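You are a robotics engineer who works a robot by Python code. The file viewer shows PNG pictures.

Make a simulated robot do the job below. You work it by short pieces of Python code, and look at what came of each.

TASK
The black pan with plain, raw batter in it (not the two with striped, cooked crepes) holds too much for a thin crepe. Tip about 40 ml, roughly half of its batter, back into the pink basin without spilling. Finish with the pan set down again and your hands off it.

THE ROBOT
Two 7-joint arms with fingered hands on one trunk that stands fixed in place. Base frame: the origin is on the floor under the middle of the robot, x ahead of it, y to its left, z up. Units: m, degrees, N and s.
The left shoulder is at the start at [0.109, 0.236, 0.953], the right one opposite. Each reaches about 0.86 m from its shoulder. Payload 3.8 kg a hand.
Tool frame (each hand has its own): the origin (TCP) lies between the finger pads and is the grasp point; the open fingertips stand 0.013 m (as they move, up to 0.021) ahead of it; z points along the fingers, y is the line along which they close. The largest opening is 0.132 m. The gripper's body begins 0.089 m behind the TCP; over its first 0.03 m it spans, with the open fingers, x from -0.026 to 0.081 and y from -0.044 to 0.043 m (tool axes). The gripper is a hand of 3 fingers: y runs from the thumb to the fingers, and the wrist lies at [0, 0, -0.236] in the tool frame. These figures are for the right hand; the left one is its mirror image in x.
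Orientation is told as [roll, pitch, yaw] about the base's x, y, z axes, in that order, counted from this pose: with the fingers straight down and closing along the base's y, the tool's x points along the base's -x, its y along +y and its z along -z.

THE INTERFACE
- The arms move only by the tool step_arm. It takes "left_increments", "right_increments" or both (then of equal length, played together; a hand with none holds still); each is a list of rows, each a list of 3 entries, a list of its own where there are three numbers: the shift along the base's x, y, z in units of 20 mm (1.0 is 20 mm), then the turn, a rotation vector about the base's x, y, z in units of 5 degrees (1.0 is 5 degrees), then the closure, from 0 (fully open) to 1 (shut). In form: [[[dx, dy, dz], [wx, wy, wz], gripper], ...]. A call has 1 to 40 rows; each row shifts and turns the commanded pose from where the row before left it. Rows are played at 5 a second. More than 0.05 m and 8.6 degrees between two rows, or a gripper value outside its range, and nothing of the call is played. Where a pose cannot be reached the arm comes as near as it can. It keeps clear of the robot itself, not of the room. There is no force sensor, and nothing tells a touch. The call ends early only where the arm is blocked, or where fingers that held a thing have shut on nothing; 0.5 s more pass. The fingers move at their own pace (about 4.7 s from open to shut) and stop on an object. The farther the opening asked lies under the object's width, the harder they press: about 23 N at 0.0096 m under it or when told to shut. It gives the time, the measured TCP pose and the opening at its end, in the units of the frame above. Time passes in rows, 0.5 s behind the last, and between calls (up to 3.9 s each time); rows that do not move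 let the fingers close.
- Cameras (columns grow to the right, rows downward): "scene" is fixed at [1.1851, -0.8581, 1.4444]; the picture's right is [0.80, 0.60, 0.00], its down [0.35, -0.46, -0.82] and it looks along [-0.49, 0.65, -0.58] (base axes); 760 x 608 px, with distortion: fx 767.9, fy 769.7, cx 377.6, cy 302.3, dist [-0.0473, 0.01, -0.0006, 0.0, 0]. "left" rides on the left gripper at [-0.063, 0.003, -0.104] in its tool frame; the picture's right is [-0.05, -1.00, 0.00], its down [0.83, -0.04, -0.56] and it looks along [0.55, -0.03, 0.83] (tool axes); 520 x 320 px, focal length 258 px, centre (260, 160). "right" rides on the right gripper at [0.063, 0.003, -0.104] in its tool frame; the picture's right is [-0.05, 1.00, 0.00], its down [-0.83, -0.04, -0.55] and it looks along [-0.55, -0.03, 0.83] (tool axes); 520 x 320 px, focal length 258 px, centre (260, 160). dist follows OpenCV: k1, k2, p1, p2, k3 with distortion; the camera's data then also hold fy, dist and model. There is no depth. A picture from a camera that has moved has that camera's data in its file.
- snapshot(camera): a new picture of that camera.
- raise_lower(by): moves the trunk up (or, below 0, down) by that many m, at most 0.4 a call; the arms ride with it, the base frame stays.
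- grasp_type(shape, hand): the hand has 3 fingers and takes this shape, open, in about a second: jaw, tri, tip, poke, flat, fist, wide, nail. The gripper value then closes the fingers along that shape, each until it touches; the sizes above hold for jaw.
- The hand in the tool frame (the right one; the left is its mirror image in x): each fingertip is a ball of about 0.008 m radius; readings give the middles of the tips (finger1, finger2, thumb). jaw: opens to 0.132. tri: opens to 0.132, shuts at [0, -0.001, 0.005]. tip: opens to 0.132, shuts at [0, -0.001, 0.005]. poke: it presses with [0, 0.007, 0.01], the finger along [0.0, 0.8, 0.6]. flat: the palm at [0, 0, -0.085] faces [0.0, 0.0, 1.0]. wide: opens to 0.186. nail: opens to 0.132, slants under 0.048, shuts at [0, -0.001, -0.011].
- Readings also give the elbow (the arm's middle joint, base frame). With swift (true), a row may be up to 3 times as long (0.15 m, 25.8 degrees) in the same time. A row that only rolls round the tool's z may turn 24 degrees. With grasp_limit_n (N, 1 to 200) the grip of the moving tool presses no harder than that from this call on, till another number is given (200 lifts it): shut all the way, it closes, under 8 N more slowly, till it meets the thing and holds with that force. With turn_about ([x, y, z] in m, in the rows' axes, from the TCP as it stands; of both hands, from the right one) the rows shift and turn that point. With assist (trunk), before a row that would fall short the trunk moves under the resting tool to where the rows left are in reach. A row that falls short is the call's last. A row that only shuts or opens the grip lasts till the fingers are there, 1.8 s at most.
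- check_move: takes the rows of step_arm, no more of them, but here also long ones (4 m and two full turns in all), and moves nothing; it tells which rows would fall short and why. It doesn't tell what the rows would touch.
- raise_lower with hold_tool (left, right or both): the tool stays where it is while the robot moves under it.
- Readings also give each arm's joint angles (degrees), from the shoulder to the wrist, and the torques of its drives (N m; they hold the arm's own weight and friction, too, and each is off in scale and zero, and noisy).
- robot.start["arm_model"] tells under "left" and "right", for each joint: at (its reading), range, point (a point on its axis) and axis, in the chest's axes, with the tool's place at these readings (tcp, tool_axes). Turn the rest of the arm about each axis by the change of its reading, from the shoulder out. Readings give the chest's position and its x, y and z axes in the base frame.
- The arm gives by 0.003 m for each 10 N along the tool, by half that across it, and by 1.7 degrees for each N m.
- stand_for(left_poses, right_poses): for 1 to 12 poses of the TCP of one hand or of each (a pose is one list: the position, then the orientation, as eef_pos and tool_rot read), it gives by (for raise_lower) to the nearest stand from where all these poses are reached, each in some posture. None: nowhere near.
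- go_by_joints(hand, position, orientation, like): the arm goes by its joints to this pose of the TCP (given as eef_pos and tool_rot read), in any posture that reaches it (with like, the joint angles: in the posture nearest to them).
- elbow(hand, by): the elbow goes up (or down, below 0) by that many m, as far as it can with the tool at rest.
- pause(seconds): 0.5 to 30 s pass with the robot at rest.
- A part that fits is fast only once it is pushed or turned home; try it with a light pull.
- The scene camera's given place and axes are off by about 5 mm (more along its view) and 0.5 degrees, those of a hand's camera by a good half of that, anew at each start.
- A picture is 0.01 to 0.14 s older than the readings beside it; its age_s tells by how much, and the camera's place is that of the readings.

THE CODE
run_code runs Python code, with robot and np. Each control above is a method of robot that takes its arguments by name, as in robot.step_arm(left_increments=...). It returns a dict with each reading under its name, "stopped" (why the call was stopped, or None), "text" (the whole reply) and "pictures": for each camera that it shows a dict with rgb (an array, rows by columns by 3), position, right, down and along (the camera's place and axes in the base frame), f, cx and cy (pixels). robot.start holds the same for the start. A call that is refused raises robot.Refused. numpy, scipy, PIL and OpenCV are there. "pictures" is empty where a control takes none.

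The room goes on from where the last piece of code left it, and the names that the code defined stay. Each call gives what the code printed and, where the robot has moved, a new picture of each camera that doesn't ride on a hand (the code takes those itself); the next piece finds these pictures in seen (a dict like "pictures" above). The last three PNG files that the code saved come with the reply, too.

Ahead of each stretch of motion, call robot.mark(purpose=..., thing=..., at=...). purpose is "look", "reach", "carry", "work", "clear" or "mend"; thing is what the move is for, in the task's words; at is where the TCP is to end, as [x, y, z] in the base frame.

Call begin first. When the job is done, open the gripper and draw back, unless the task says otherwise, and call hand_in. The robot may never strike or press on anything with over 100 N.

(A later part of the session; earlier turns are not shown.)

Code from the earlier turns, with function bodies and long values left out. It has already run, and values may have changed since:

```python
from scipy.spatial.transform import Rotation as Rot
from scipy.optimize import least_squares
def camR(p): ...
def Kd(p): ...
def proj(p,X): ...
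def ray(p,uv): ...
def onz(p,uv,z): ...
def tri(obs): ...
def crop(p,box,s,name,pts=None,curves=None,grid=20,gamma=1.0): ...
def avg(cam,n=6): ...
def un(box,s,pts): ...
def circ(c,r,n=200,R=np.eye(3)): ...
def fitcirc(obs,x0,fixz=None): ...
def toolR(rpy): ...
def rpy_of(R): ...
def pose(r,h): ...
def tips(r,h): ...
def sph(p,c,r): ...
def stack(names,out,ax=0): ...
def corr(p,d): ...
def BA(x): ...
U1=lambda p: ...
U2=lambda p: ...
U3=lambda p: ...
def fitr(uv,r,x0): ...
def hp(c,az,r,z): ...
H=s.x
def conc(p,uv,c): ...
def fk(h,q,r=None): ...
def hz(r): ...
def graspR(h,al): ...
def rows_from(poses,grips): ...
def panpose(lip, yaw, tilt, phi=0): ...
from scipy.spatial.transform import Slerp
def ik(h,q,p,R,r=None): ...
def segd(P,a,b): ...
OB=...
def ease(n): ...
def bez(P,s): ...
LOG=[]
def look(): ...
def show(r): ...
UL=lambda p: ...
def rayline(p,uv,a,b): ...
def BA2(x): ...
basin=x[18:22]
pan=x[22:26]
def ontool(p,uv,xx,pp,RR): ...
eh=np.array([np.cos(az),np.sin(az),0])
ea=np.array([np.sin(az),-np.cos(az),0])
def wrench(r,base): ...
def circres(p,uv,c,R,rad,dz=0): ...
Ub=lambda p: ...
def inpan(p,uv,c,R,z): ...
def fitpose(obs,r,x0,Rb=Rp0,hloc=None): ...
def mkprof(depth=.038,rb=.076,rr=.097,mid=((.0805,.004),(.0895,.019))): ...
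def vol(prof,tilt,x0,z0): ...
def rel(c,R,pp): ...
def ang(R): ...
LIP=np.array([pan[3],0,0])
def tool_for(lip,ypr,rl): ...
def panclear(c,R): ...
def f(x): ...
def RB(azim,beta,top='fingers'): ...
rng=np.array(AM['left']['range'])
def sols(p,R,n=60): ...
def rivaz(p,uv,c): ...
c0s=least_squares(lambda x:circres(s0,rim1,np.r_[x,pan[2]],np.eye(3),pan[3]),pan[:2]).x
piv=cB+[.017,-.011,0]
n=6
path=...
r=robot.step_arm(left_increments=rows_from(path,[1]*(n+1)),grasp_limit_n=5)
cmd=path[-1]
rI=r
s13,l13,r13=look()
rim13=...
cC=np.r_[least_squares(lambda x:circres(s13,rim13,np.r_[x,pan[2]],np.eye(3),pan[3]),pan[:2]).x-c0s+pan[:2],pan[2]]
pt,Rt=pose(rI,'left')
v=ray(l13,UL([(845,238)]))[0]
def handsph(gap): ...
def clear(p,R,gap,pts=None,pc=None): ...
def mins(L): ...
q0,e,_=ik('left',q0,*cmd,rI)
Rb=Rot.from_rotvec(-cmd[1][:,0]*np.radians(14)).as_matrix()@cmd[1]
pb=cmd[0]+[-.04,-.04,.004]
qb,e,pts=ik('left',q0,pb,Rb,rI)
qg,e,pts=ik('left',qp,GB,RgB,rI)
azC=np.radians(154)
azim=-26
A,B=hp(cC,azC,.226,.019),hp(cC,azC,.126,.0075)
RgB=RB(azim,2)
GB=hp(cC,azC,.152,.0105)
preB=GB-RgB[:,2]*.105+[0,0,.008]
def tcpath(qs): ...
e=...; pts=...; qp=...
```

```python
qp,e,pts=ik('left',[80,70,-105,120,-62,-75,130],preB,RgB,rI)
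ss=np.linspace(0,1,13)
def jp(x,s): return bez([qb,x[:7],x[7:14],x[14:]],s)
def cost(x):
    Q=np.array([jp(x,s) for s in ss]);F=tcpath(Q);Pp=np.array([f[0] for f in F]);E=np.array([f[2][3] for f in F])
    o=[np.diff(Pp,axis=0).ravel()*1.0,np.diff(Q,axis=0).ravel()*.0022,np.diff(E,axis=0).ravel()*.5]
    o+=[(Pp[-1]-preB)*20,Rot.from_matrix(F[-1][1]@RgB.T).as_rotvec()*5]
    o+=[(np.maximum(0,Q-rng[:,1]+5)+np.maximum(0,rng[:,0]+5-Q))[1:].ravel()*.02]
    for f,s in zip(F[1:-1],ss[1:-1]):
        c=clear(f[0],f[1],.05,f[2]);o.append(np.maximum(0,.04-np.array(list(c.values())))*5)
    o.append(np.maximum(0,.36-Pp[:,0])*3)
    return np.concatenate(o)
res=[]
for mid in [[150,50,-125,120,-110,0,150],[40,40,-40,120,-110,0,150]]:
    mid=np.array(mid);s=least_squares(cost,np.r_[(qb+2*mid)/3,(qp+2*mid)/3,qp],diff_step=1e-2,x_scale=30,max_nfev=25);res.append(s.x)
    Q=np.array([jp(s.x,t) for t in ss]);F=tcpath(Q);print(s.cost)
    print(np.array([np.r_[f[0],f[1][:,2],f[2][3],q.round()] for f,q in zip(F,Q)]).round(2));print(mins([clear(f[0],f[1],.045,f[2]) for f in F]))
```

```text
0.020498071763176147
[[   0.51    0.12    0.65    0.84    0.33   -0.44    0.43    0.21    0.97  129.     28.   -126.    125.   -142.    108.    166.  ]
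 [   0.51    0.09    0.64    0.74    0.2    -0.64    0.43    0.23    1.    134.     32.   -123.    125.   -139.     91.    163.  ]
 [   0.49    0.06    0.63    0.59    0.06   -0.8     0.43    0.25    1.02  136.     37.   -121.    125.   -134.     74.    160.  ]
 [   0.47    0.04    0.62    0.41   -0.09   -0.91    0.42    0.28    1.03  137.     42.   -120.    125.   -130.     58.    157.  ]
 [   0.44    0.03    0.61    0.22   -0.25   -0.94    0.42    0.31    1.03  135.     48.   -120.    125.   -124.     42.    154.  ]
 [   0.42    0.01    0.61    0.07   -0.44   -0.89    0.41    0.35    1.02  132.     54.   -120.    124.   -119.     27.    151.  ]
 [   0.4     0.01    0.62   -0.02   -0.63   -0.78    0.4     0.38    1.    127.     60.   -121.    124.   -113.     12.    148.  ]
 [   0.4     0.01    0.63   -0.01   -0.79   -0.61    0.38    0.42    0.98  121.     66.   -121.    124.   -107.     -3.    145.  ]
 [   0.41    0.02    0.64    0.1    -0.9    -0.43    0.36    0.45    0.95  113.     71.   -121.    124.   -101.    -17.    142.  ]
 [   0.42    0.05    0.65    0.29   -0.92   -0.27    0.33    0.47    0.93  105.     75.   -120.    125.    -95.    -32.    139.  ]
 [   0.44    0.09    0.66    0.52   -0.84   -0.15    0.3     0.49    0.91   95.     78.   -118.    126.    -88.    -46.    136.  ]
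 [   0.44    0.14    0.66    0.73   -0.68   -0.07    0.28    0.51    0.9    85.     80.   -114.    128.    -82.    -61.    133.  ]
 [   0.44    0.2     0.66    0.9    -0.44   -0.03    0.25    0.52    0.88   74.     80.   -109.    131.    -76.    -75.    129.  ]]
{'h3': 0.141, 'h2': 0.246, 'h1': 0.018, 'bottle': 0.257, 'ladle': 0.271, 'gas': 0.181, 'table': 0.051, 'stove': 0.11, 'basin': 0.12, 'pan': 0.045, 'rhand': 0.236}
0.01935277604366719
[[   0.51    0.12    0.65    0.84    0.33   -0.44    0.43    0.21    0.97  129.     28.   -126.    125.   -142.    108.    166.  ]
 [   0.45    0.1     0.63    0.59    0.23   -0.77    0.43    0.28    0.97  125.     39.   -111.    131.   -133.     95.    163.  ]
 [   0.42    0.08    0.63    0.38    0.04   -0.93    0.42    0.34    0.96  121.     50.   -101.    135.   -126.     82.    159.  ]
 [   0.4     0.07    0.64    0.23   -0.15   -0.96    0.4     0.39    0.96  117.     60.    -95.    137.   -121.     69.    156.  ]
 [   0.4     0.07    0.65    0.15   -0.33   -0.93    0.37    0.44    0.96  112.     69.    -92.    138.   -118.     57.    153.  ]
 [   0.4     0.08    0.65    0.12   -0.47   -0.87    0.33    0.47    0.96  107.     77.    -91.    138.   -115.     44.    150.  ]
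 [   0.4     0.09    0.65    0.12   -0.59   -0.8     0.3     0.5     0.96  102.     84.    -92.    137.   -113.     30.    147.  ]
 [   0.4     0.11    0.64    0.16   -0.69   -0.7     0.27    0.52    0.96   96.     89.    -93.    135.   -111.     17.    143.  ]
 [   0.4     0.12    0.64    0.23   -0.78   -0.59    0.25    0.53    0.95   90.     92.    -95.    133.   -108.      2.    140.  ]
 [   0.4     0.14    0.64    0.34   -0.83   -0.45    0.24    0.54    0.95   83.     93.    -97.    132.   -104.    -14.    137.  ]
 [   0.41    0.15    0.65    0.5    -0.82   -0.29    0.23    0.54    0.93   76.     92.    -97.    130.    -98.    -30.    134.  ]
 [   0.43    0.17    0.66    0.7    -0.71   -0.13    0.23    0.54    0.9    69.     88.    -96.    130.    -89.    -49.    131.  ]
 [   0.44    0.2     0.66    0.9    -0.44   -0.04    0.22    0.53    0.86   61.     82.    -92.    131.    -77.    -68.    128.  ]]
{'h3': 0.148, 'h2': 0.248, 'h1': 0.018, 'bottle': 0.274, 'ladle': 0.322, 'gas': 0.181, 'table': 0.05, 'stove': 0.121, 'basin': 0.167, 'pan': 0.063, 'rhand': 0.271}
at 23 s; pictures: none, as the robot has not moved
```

```python
from scipy.ndimage import gaussian_filter1d
def dense(x):
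    Q=np.array([q0+(qb-q0)*t for t in np.linspace(0,1,36)[:-1]]+[jp(x,t) for t in np.linspace(0,1,200)])
    pad=40;Qe=np.r_[2*Q[0]-Q[pad:0:-1],Q,2*Q[-1]-Q[-2:-pad-2:-1]];Q=gaussian_filter1d(Qe,8,axis=0)[pad:-pad]
    F=tcpath(Q);return [(f[0],Rot.from_matrix(f[1]).as_matrix()) for f in F]
def resample(D,n,ramp=3,wpos=400):
    Pp=np.array([d[0] for d in D]);Rr=Rot.from_matrix([d[1] for d in D])
    ds=np.maximum(np.degrees((Rr[1:]*Rr[:-1].inv()).magnitude()),np.linalg.norm(np.diff(Pp,axis=0),axis=1)*wpos)+1e-9;S=np.r_[0,np.cumsum(ds)]
    i=np.arange(n)+.5;v=np.minimum(1,np.minimum(i,n-i)/ramp);t=np.clip(np.r_[0,np.cumsum(v)]/v.sum()*S[-1],0,S[-1])
    sl=Slerp(S,Rr);return [(np.array([np.interp(a,S,Pp[:,k]) for k in range(3)]),sl(a).as_matrix()) for a in t]
def sim(path,q,gap,r,every=3):
    C=[]
    for i,(p,R) in enumerate(path):
        q,e,pts=ik('left',q,p,R,r);C.append(clear(p,R,gap,pts))
        if every and (i%every==0 or i==len(path)-1):print(i,p.round(3),q.round(),round(e,4),pts[3].round(2))
    print(mins(C));return q
RpC=Rot.from_euler('z',azim,degrees=True).as_matrix()
rlB=rel(cC,RpC,(GB,RB(azim,-4)))
lipC=cC+RpC@LIP
after=[(GB,RgB),tool_for(lipC+[0,0,.04],[azim,2,0],rlB)[0],tool_for([.71,-.06,.69],[-40,4,0],rlB)[0],tool_for([.68,-.19,.66],[-52,15,0],rlB)[0],tool_for([.68,-.19,.62],[-52,28,0],rlB)[0],tool_for([.68,-.19,.615],[-52,45,0],rlB)[0]]
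for k in [0,1]:
    D=dense(res[k]);D[0]=cmd;D[-1]=(preB,RgB)
    path=resample(D,39);rows=rows_from(path,[.64]*40);print(k,max(np.linalg.norm(r[1])*5 for r in rows),max(np.linalg.norm(r[0])*.02 for r in rows))
    q=sim(D,q0,.047,rI,every=20)
    print(robot.check_move(left_increments=rows)['text'])
    print(robot.check_move(left_increments=rows_from(path[::2]+[path[-1]]+after,[.64]*40))['text'])
    sim(after,q,.024,rI,every=1)
```

```text
0 6.435607067764948 0.0160866866368925
0 [0.546 0.162 0.65 ] [ 126.   26. -136.  116. -150.  113.  169.] 0.0 [0.43 0.21 0.94]
20 [0.524 0.14  0.651] [ 127.   27. -130.  121. -146.  110.  167.] 0.0 [0.43 0.21 0.96]
40 [0.509 0.111 0.649] [ 130.   30. -124.  125. -142.  102.  164.] 0.0 [0.43 0.22 0.98]
60 [0.5   0.073 0.635] [ 131.   37. -117.  125. -138.   86.  158.] 0.0001 [0.43 0.26 0.99]
80 [0.477 0.046 0.621] [ 129.   44. -112.  125. -132.   69.  152.] 0.0001 [0.43 0.3  0.99]
100 [0.445 0.028 0.612] [ 126.   52. -109.  125. -124.   52.  147.] 0.0001 [0.42 0.34 0.99]
120 [0.416 0.014 0.612] [ 120.   59. -107.  124. -114.   35.  141.] 0.0001 [0.4  0.38 0.97]
140 [0.399 0.008 0.622] [ 114.   66. -107.  124. -102.   16.  134.] 0.0001 [0.38 0.42 0.95]
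160 [0.4   0.015 0.638] [ 93.  73. -91. 124. -70.   8. 104.] 0.0 [0.32 0.47 0.9 ]
180 [0.415 0.042 0.651] [ 55.  72. -55. 124. -53.   8.  86.] 0.0002 [0.23 0.51 0.82]
200 [0.434 0.089 0.658] [ 27.  62. -29. 125. -47.   7.  78.] 0.0001 [0.12 0.51 0.76]
220 [0.445 0.151 0.661] [ 10.  47. -14. 127. -47.   3.  74.] 0.0001 [0.02 0.47 0.72]
234 [0.444 0.2   0.661] [  2.  35.  -7. 129. -48.  -1.  72.] 0.0001 [-0.04  0.43  0.71]
{'h3': 0.114, 'h2': 0.224, 'h1': 0.006, 'bottle': 0.256, 'ladle': 0.271, 'gas': 0.181, 'table': 0.011, 'stove': 0.103, 'basin': 0.12, 'pan': 0.031, 'rhand': 0.238}
every row is in reach
left fingertips at the last pose, as now bent (base frame): [[0.442, 0.187, 0.672], [0.455, 0.208, 0.68], [0.447, 0.198, 0.644]]
every row is in reach
left fingertips at the last pose, as now bent (base frame): [[0.573, -0.072, 0.806], [0.596, -0.063, 0.81], [0.572, -0.051, 0.784]]
0 [0.538 0.154 0.649] [ 24.  40. -20. 118. -47. -13.  76.] 0.0 [0.08 0.43 0.68]
1 [0.539 0.154 0.698] [ 25.  42. -19. 123. -46. -15.  77.] 0.0 [0.09 0.44 0.69]
2 [0.52  0.1   0.718] [ 33.  54. -27. 126. -36. -13.  77.] 0.0 [0.14 0.48 0.72]
3 [ 0.533 -0.002  0.735] [ 72.  63. -59. 126. -12. -26.  75.] 0.0 [0.3  0.46 0.81]
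4 [ 0.547 -0.02   0.747] [ 97.  65. -76. 126.  13. -34.  70.] 0.0 [0.36 0.44 0.9 ]
5 [ 0.576 -0.057  0.799] [131.  59. -93. 115.  58. -38.  54.] 0.0 [0.4  0.37 1.03]
{'h3': 0.092, 'h2': 0.21, 'h1': -0.025, 'bottle': 0.187, 'ladle': 0.266, 'gas': 0.167, 'table': 0.018, 'stove': 0.099, 'basin': 0.118, 'pan': 0.039, 'rhand': 0.096}
1 5.868732776524216 0.014665295356702041
0 [0.546 0.162 0.65 ] [ 126.   26. -136.  116. -150.  113.  169.] 0.0 [0.43 0.21 0.94]
20 [0.524 0.14  0.65 ] [ 127.   27. -130.  121. -146.  110.  167.] 0.0 [0.43 0.21 0.96]
40 [0.487 0.118 0.64 ] [ 128.   32. -122.  127. -138.  103.  166.] 0.0001 [0.44 0.23 0.97]
60 [0.435 0.092 0.63 ] [ 127.   43. -110.  133. -128.   85.  164.] 0.0001 [0.43 0.3  0.98]
80 [0.406 0.076 0.639] [ 125.   56. -104.  137. -122.   68.  160.] 0.0001 [0.41 0.36 0.99]
100 [0.396 0.073 0.647] [ 120.   67. -101.  138. -119.   53.  157.] 0.0 [0.37 0.42 0.99]
120 [0.396 0.082 0.649] [ 115.   77. -101.  138. -117.   38.  153.] 0.0 [0.34 0.47 0.98]
140 [0.397 0.099 0.644] [ 108.   85. -102.  136. -116.   22.  149.] 0.0 [0.3  0.5  0.97]
160 [0.397 0.116 0.638] [ 100.   90. -103.  134. -117.    6.  150.] 0.0001 [0.27 0.52 0.97]
180 [0.399 0.131 0.638] [  73.   93.  -83.  132. -115.   -6.  147.] 0.0002 [0.23 0.54 0.94]
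200 [0.409 0.145 0.648] [  59.   91.  -77.  131. -101.  -24.  136.] 0.0001 [0.21 0.55 0.92]
220 [0.43  0.168 0.661] [ 51.  86. -76. 130. -88. -45. 130.] 0.0001 [0.19 0.54 0.88]
234 [0.444 0.2   0.661] [ 46.  81. -74. 131. -78. -60. 126.] 0.0001 [0.18 0.54 0.85]
{'h3': 0.114, 'h2': 0.224, 'h1': 0.006, 'bottle': 0.256, 'ladle': 0.323, 'gas': 0.181, 'table': 0.011, 'stove': 0.103, 'basin': 0.17, 'pan': 0.031, 'rhand': 0.273}
every row is in reach
left fingertips at the last pose, as now bent (base frame): [[0.442, 0.187, 0.672], [0.454, 0.208, 0.68], [0.447, 0.198, 0.644]]
every row is in reach
left fingertips at the last pose, as now bent (base frame): [[0.573, -0.073, 0.806], [0.596, -0.063, 0.81], [0.572, -0.051, 0.784]]
0 [0.538 0.154 0.649] [ 57.  69. -70. 119. -66. -51. 121.] 0.0 [0.23 0.5  0.8 ]
1 [0.539 0.154 0.698] [ 58.  73. -67. 125. -65. -53. 120.] 0.0 [0.23 0.51 0.82]
2 [0.52  0.1   0.718] [ 63.  75. -69. 128. -66. -40. 123.] 0.0001 [0.25 0.51 0.84]
3 [ 0.533 -0.002  0.735] [ 85.  67. -76. 126. -29. -30.  98.] 0.0 [0.33 0.46 0.86]
4 [ 0.547 -0.02   0.747] [109.  67. -91. 126.   2. -33.  86.] 0.0 [0.37 0.43 0.94]
5 [ 0.576 -0.057  0.799] [ 145.   56. -111.  114.   52.  -27.   68.] 0.0001 [0.39 0.34 1.08]
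{'h3': 0.092, 'h2': 0.21, 'h1': -0.025, 'bottle': 0.187, 'ladle': 0.266, 'gas': 0.184, 'table': 0.018, 'stove': 0.11, 'basin': 0.118, 'pan': 0.039, 'rhand': 0.096}
at 23 s; pictures: scene
```

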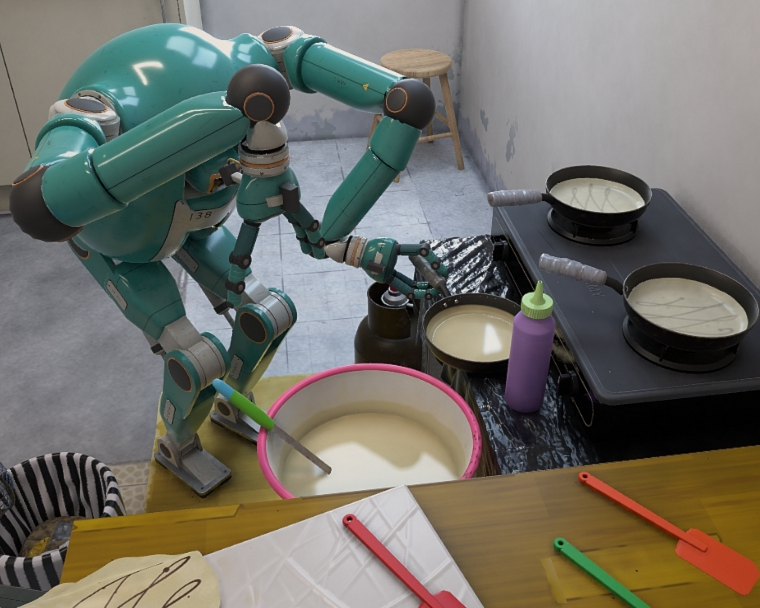

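```python
path=[cmd]+resample(D,34,ramp=4);rows=rows_from(path,[1-.05/.132]*40)
print(max(np.linalg.norm(r[1])*5 for r in rows))
ck=robot.check_move(left_increments=rows)['text'];print(ck)
if 'every row is in reach' in ck:
    robot.mark(purpose='mend',thing='black pan with raw batter',at=preB.tolist())
    r=robot.step_arm(left_increments=rows);LOG.append(r);show(r);cmd=path[-1];rJ=r;print(cmd[0],rpy_of(cmd[1]))
    s14,l14,r14=look()
    hline=np.array([A+(B-A)*t for t in np.linspace(0,1,30)])
    crop(l14,(0,0,520,320),3,'a.png',gamma=.7,curves=[proj(l14,circ(cC,pan[3])),proj(l14,hline)],pts=proj(l14,tips(r,'left')))
    crop(s14,(330,210,560,390),6,'b.png',gamma=.7,curves=[proj(s14,circ(cC,pan[3])),proj(s14,hline)],pts=proj(s14,tips(r,'left')))
```

```text
7.042240412128093
every row is in reach
left fingertips at the last pose, as now bent (base frame): [[0.442, 0.187, 0.672], [0.454, 0.208, 0.68], [0.447, 0.198, 0.644]]
{'stopped': None, 't': 31.4, 'left_eef_pos': [0.4456, 0.1999, 0.6599], 'left_tool_rot': [88.0, 0.1, -116.2], 'left_finger_gap': 0.0501, 'left_shape': 'jaw', 'left_fingertips': [[-0.0129, 0.0325, 0.0047], [0.0119, 0.0341, 0.0053], [0.0007, -0.0333, 0.0044]], 'left_joint angles': [48.8, 81.5, -77.2, 131.4, -78.0, -61.7, 126.4], 'left_joint torques': [5.53, 10.72, 1.75, 4.22, -0.7, -0.3, 0.05], 'left_elbow': [0.1889, 0.5373, 0.8526], "left joints allow a turn about the tool's z of": [300.0, -40.0], 'chest position': [0.0644, 0.0001, 0.9541]}
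[0.4438 0.2    0.6607] [  88.   -0. -116.]
at 31 s; pictures: scene, a.png, b.png
```

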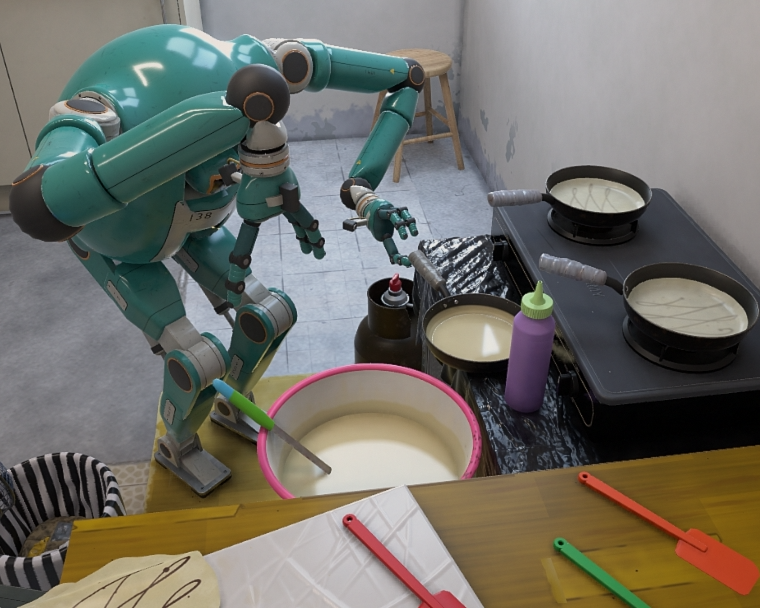

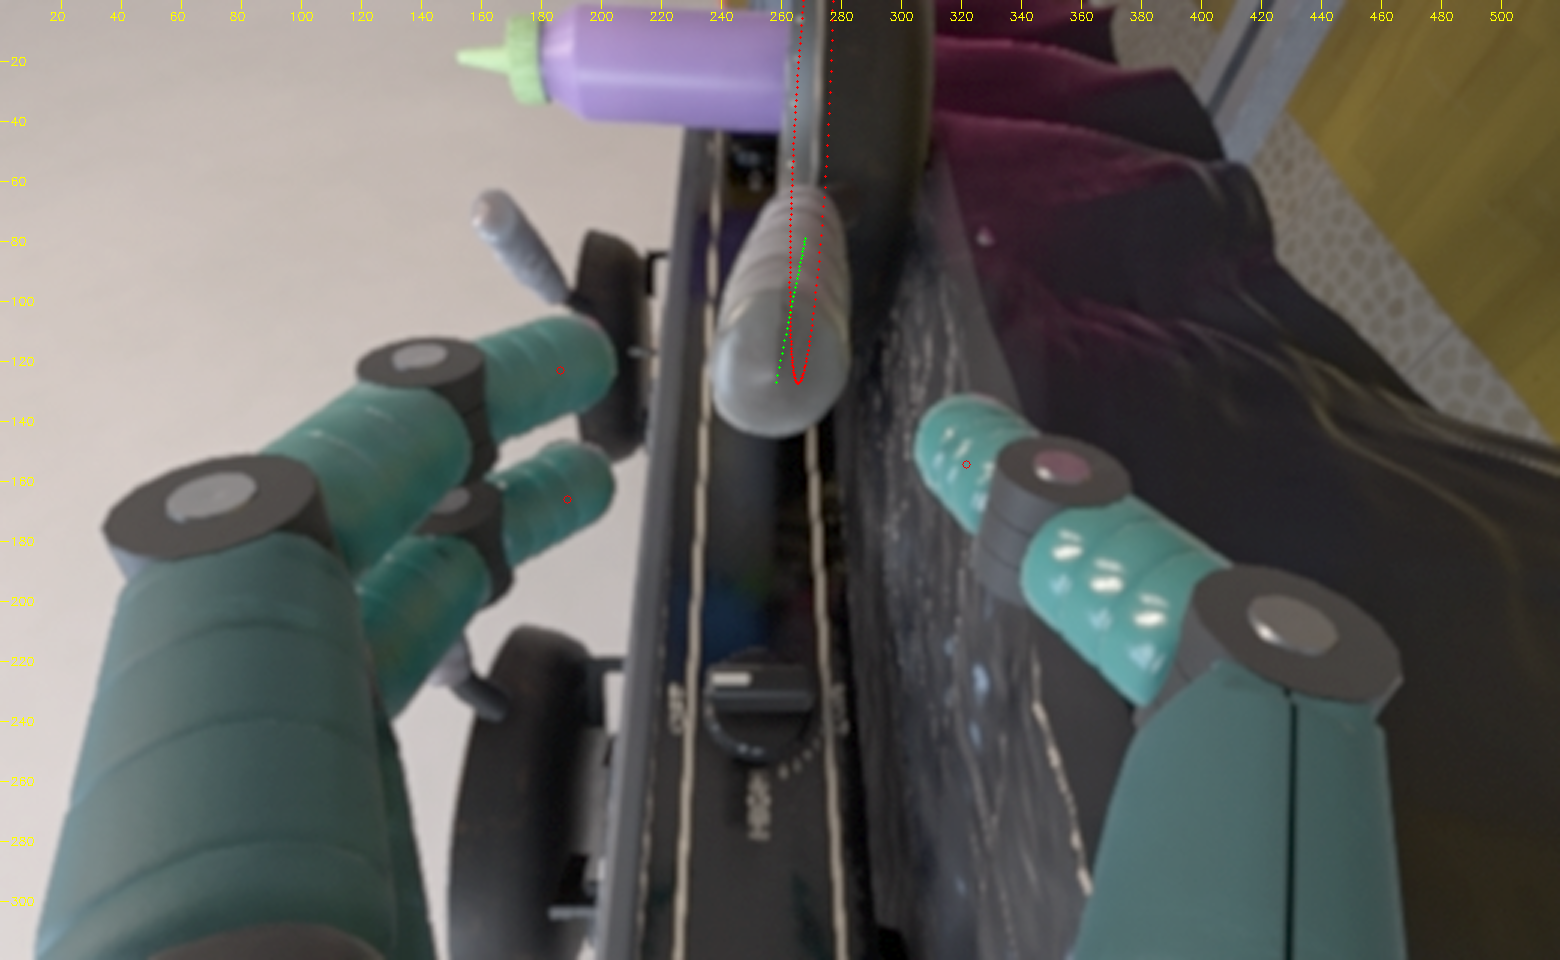

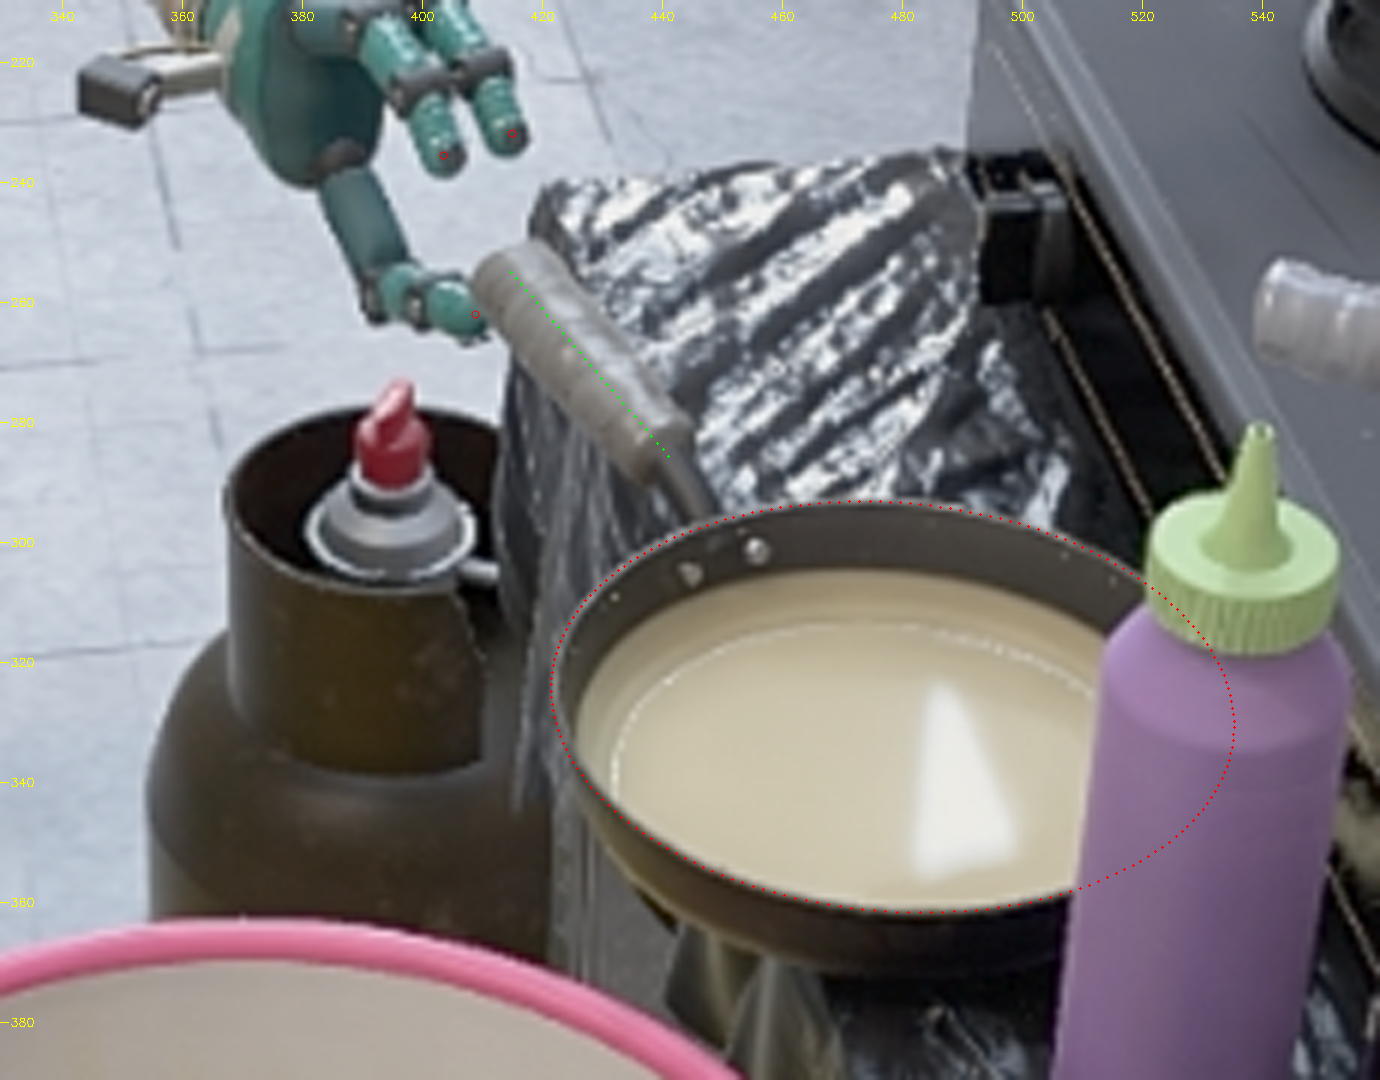

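```python
Uc=lambda p:un((330,210),6,p)
eS=Uc([(490,315),(540,380),(590,435),(628,472),(552,258),(600,318),(645,372),(682,412)])
eL=UL([(716,345),(728,290),(748,235),(850,335),(848,280),(842,230)])
eL13=UL([(610,360),(690,580),(1035,370),(850,572)])
def f(x):
    A_,B_=x[:3],x[3:]
    return np.r_[(rayline(s14,eS,A_,B_)-.0143)/.001,(rayline(l14,eL,A_,B_)-.0135)/.0008,(proj(l14,A_)[0]-UL([(779,378)])[0])/1.5,(proj(l14,B_)[0]-UL([(800,225)])[0])/1.5,
      (proj(s14,[A_,B_])-Uc([(510,275),(660,452)])).ravel()/1.,(proj(l13,A_)[0]-UL([(835,280)])[0])/8,(np.linalg.norm(A_-B_)-.1)/.002]
s=least_squares(f,np.r_[A,B]);print(A,B,s.x,s.fun.round(1))
A2,B2=s.x[:3],s.x[3:]
print('in planned tool frame',RgB.T@(A2-GB),RgB.T@(B2-GB),RgB.T@(cC-GB))
```

```text
[0.4716 0.1865 0.6575] [0.5614 0.1426 0.646 ] [0.4732 0.1845 0.6569 0.5614 0.1395 0.6483] [-1.4 -0.2 -1.1 -2.7 -0.3 -1.4 -1.9 -1.4 -0.6  0.7 -0.2  0.6  0.8 -0.4 -0.  -1.3 -0.5  0.3  0.2  0.4  0.4  0.4 -1.2 -2.5 -0.3]
in planned tool frame [-0.0011  0.0054 -0.0719] [-0.0029  0.0002  0.0273] [ 0.     -0.0052  0.1523]
at 31 s; pictures: none, as the robot has not moved
```

```python
GB=GB+RgB@[-.0018,.0012,0]
n=10
path=[(bez([cmd[0],GB-RgB[:,2]*.05+[0,0,.003],GB],s),RgB) for s in ease(n)]
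A,B=A2,B2;OB['h1']=(A+(B-A)*.08,B,.014)
print(mins([clear(p,R,.047) for p,R in path]))
robot.mark(purpose='mend',thing='black pan with raw batter',at=GB.tolist())
r=robot.step_arm(left_increments=rows_from(path,[1-.05/.132]*4+[1-.044/.132]*6),grasp_limit_n=200);LOG.append(r);show(r);cmd=path[-1];rK=r;print(cmd[0])
s15,l15,r15=look()
hline=np.array([A+(B-A)*t for t in np.linspace(0,1,30)])
crop(l15,(0,0,520,320),3,'a.png',gamma=.7,curves=[proj(l15,circ(cC,pan[3])),proj(l15,hline),proj(l15,circ(A,.0135,R=RgB)),proj(l15,circ(B,.0135,R=RgB))],pts=proj(l15,tips(r,'left')))
crop(s15,(360,210,510,340),8,'b.png',gamma=.7,curves=[proj(s15,circ(cC,pan[3])),proj(s15,hline)],pts=proj(s15,tips(r,'left')))
```

```text
{'h3': 0.117, 'h2': 0.228, 'h1': 0.008, 'bottle': 0.263, 'ladle': 0.382, 'gas': 0.179, 'table': 0.015, 'stove': 0.115, 'basin': 0.193, 'pan': 0.039, 'rhand': 0.357}
{'stopped': None, 't': 33.7, 'left_eef_pos': [0.5378, 0.1524, 0.649], 'left_tool_rot': [88.0, 0.2, -116.3], 'left_finger_gap': 0.0449, 'left_shape': 'jaw', 'left_fingertips': [[-0.0121, 0.0304, 0.0052], [0.0117, 0.0302, 0.0054], [0.0, -0.0308, 0.0037]], 'left_joint angles': [59.8, 70.0, -73.4, 119.4, -65.9, -53.1, 122.4], 'left_joint torques': [8.42, 9.08, 3.65, 3.93, -0.66, -0.17, -0.03], 'left_elbow': [0.2428, 0.4986, 0.8102], "left joints allow a turn about the tool's z of": [320.0, -240.0], 'chest position': [0.0639, -0.0002, 0.9567]}
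[0.5373 0.1524 0.6502]
at 34 s; pictures: scene, a.png, b.png
```

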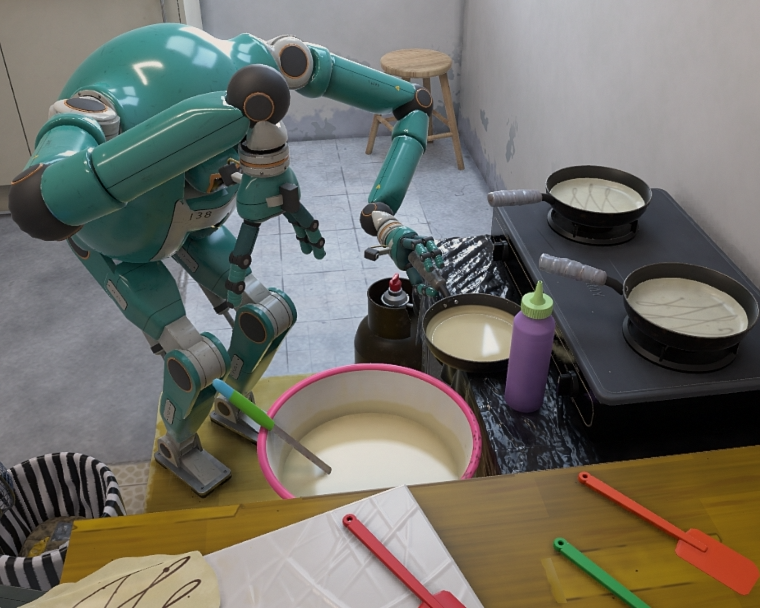

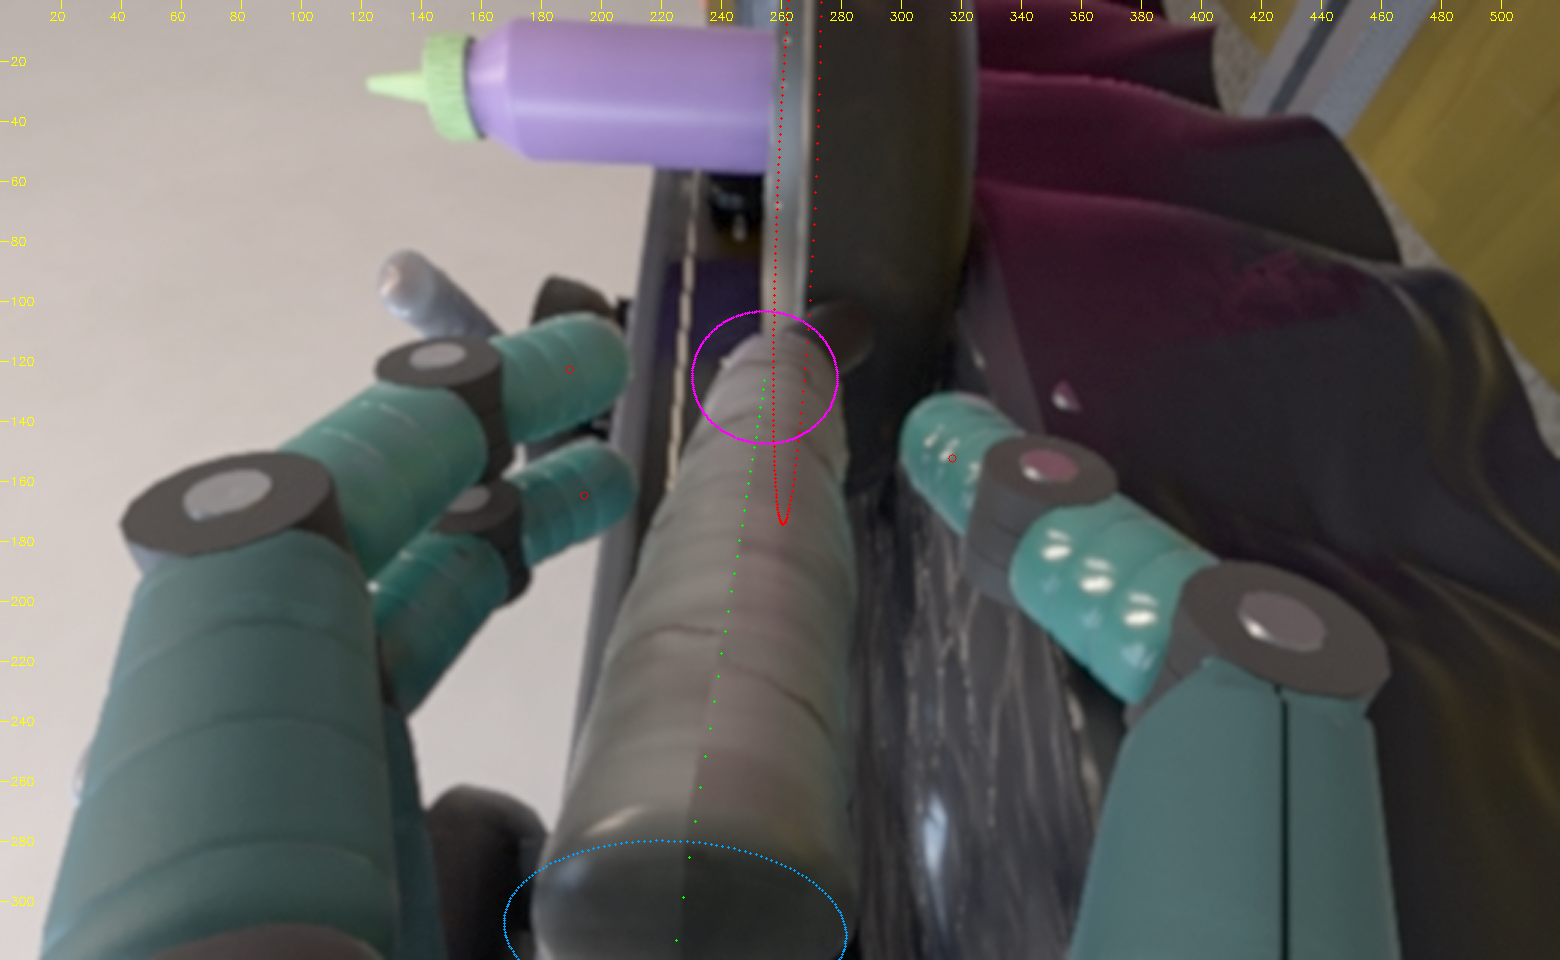

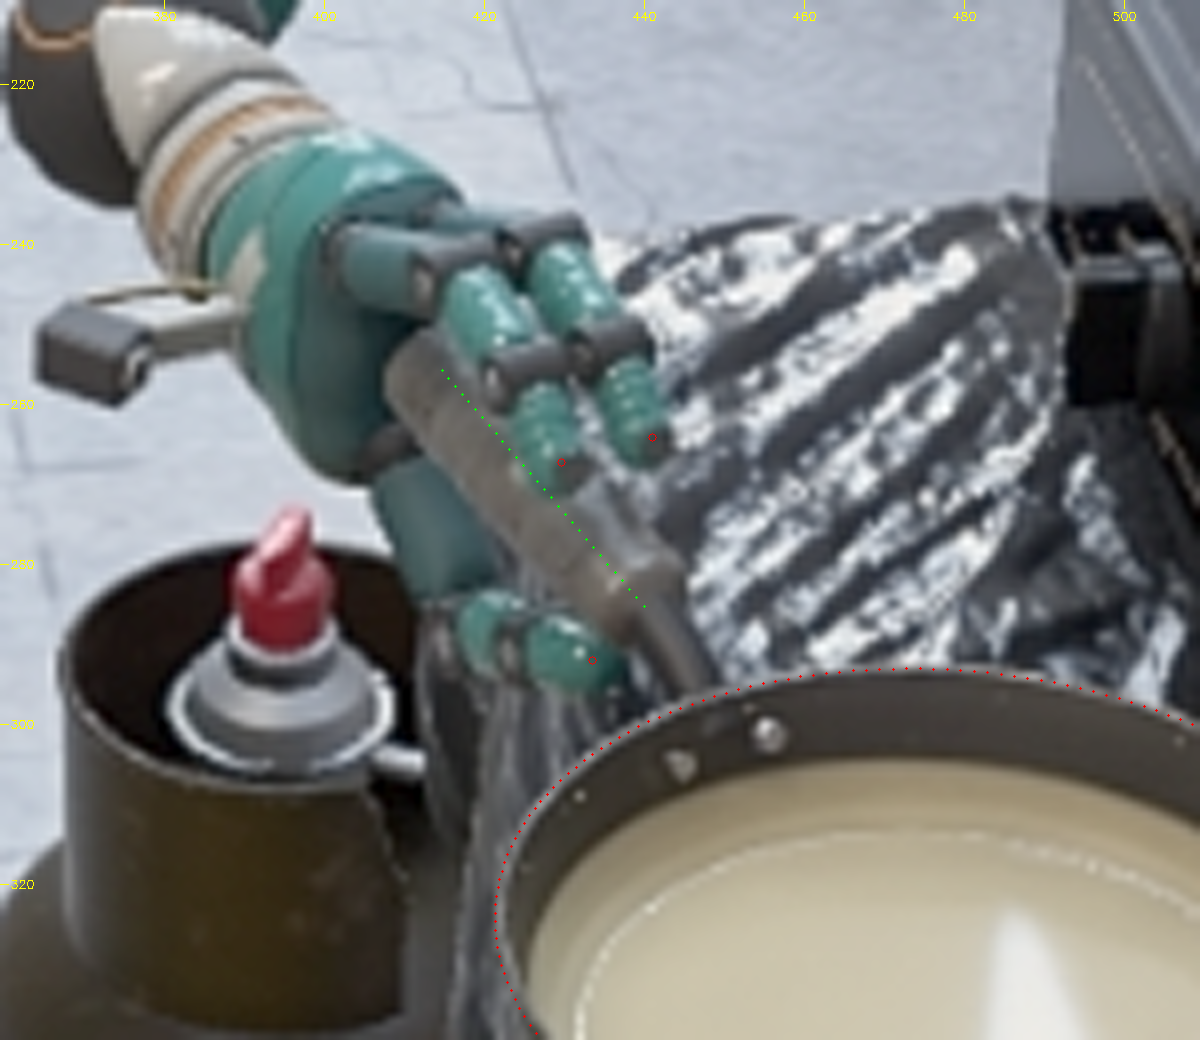

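```python
GB=GB+RgB@[.001,-.001,0]
path=[cmd,(GB,RgB),(GB,RgB),(GB,RgB)]
robot.mark(purpose='reach',thing='black pan with raw batter',at=GB.tolist())
r=robot.step_arm(left_increments=rows_from(path,[.75,1,1]));LOG.append(r);show(r);cmd=path[-1];rL=r
s16,l16,r16=look()
crop(l16,(0,0,520,320),3,'a.png',gamma=.7,pts=proj(l16,tips(r,'left')))
crop(s16,(360,210,550,390),6,'b.png',gamma=.7,curves=[proj(s16,circ(cC,pan[3]))])
```

```text
{'stopped': None, 't': 36.0, 'left_eef_pos': [0.538, 0.1518, 0.6486], 'left_tool_rot': [87.9, 0.2, -116.3], 'left_finger_gap': 0.0192, 'left_shape': 'jaw', 'left_fingertips': [[-0.0122, 0.014, 0.0052], [0.0119, 0.0161, 0.0036], [0.0009, -0.0184, 0.0024]], 'left_joint angles': [59.8, 70.0, -73.4, 119.2, -66.0, -52.9, 122.5], 'left_joint torques': [8.74, 8.87, 3.95, 4.59, -1.12, -0.57, -0.01], 'left_elbow': [0.2409, 0.4979, 0.8107], "left joints allow a turn about the tool's z of": [320.0, -240.0], 'chest position': [0.064, -0.0002, 0.9567]}
at 36 s; pictures: scene, a.png, b.png
```

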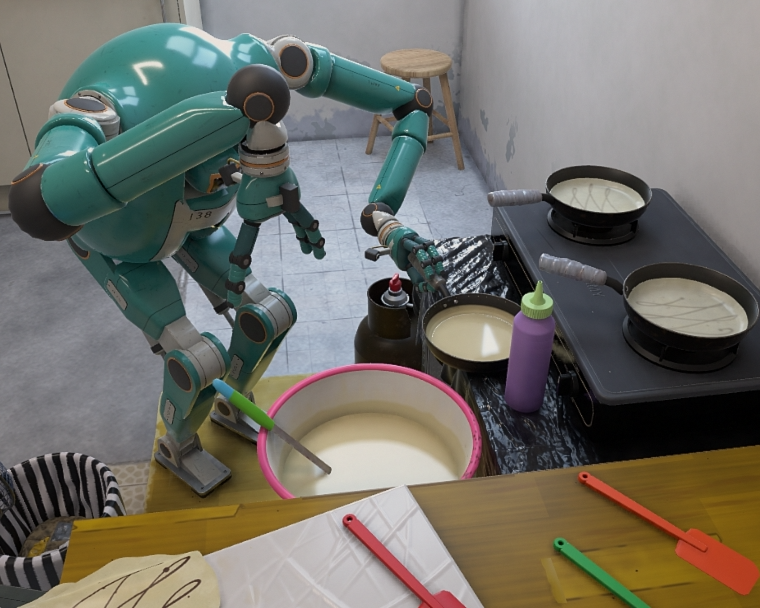

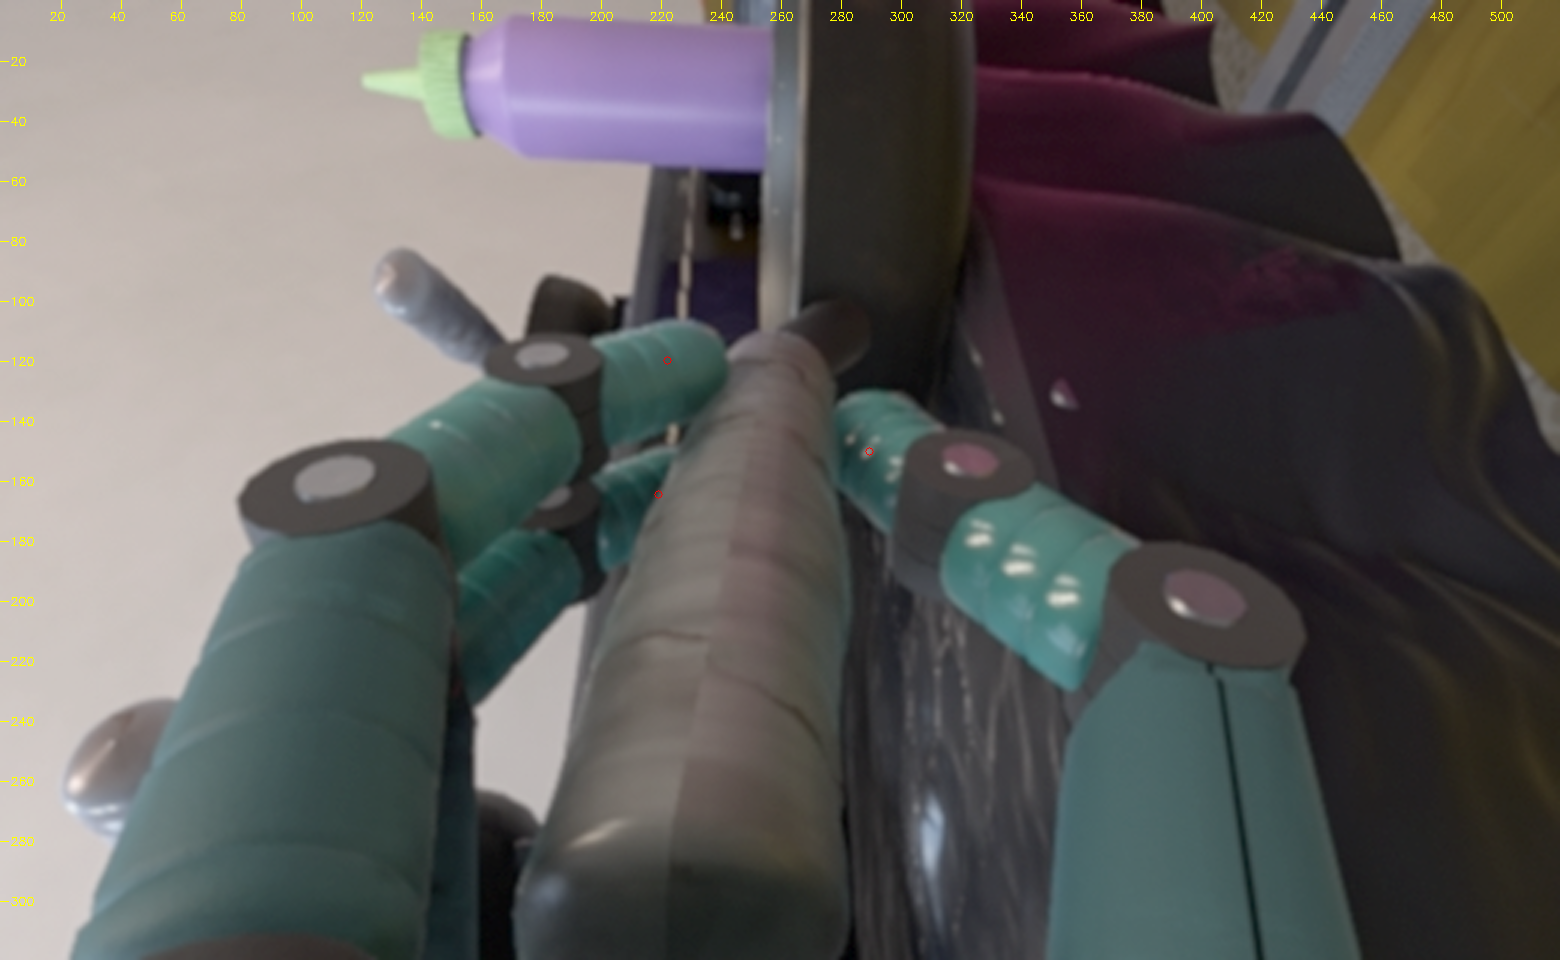

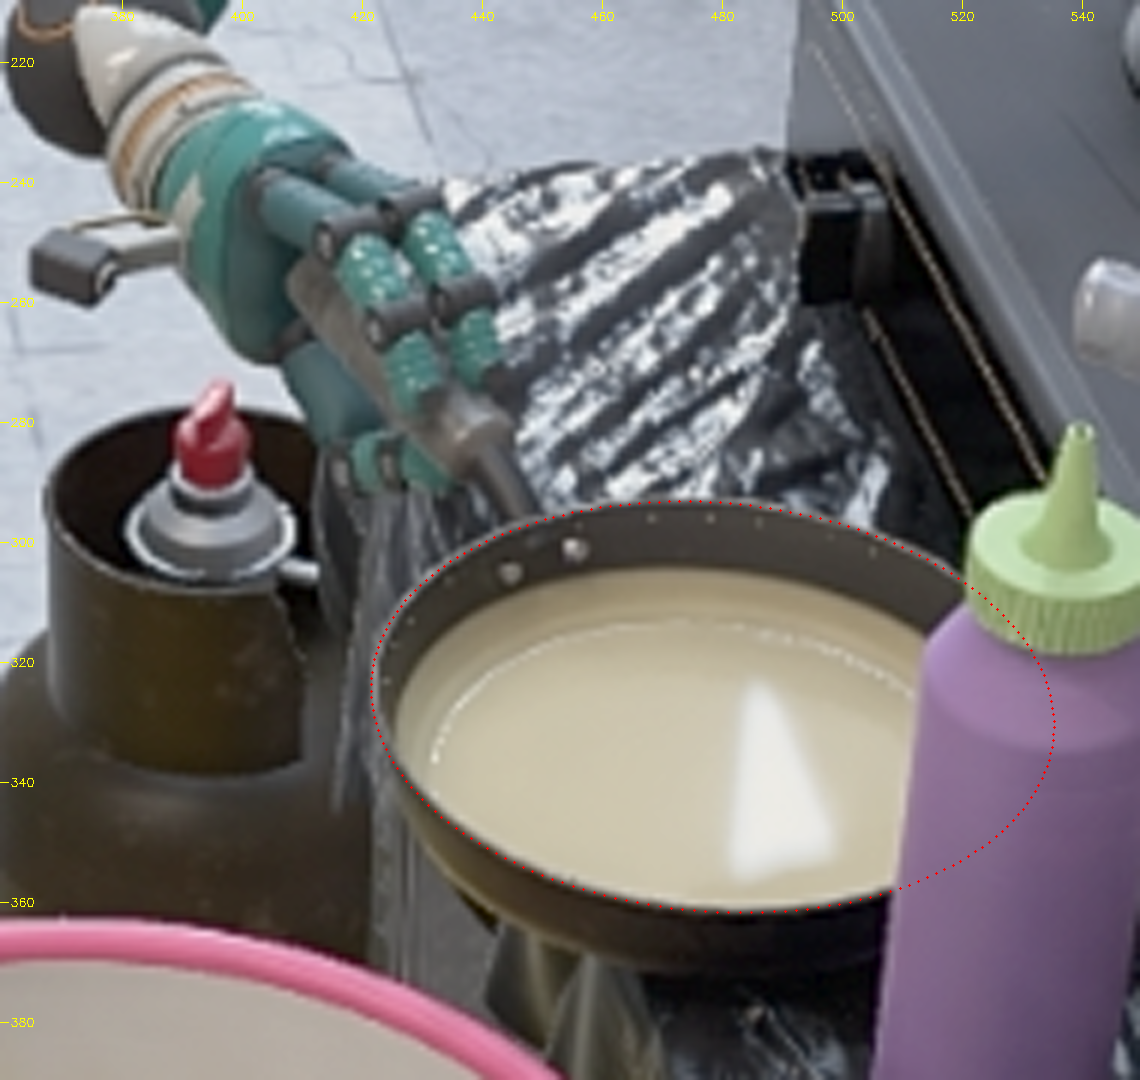

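```python
n=10
path=[(GB+np.array([0,0,.026])*s,RB(azim,2-7*s)) for s in ease(n)]
print(mins([clear(p,R,.02) for p,R in path]))
robot.mark(purpose='carry',thing='black pan with raw batter',at=path[-1][0].tolist())
r=robot.step_arm(left_increments=rows_from(path,[1]*n));LOG.append(r);show(r);cmd=path[-1];rM=r
s17,l17,r17=look()
crop(l17,(0,0,520,320),3,'a.png',gamma=.7,pts=proj(l17,tips(r,'left')))
crop(s17,(360,210,550,390),6,'b.png',gamma=.7,curves=[proj(s17,circ(cC+[0,0,.026],pan[3]))])
crop(r17,(360,0,520,180),6,'c.png',gamma=.7)
```

```text
{'h3': 0.109, 'h2': 0.225, 'h1': -0.022, 'bottle': 0.262, 'ladle': 0.386, 'gas': 0.182, 'table': 0.019, 'stove': 0.114, 'basin': 0.194, 'pan': 0.038, 'rhand': 0.353}
{'stopped': None, 't': 38.2, 'left_eef_pos': [0.5374, 0.1533, 0.6741], 'left_tool_rot': [94.9, 0.1, -116.0], 'left_finger_gap': 0.0188, 'left_shape': 'jaw', 'left_fingertips': [[-0.0116, 0.015, 0.0051], [0.012, 0.0172, 0.0049], [0.0009, -0.0184, 0.0024]], 'left_joint angles': [58.1, 69.5, -71.5, 118.8, -73.5, -56.0, 126.3], 'left_joint torques': [9.55, 8.07, 5.98, 4.6, -1.77, -1.37, 0.03], 'left_elbow': [0.2372, 0.4991, 0.8063], "left joints allow a turn about the tool's z of": [310.0, -50.0], 'chest position': [0.0641, -0.0002, 0.9567]}
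at 38 s; pictures: scene, a.png, b.png, c.png
```

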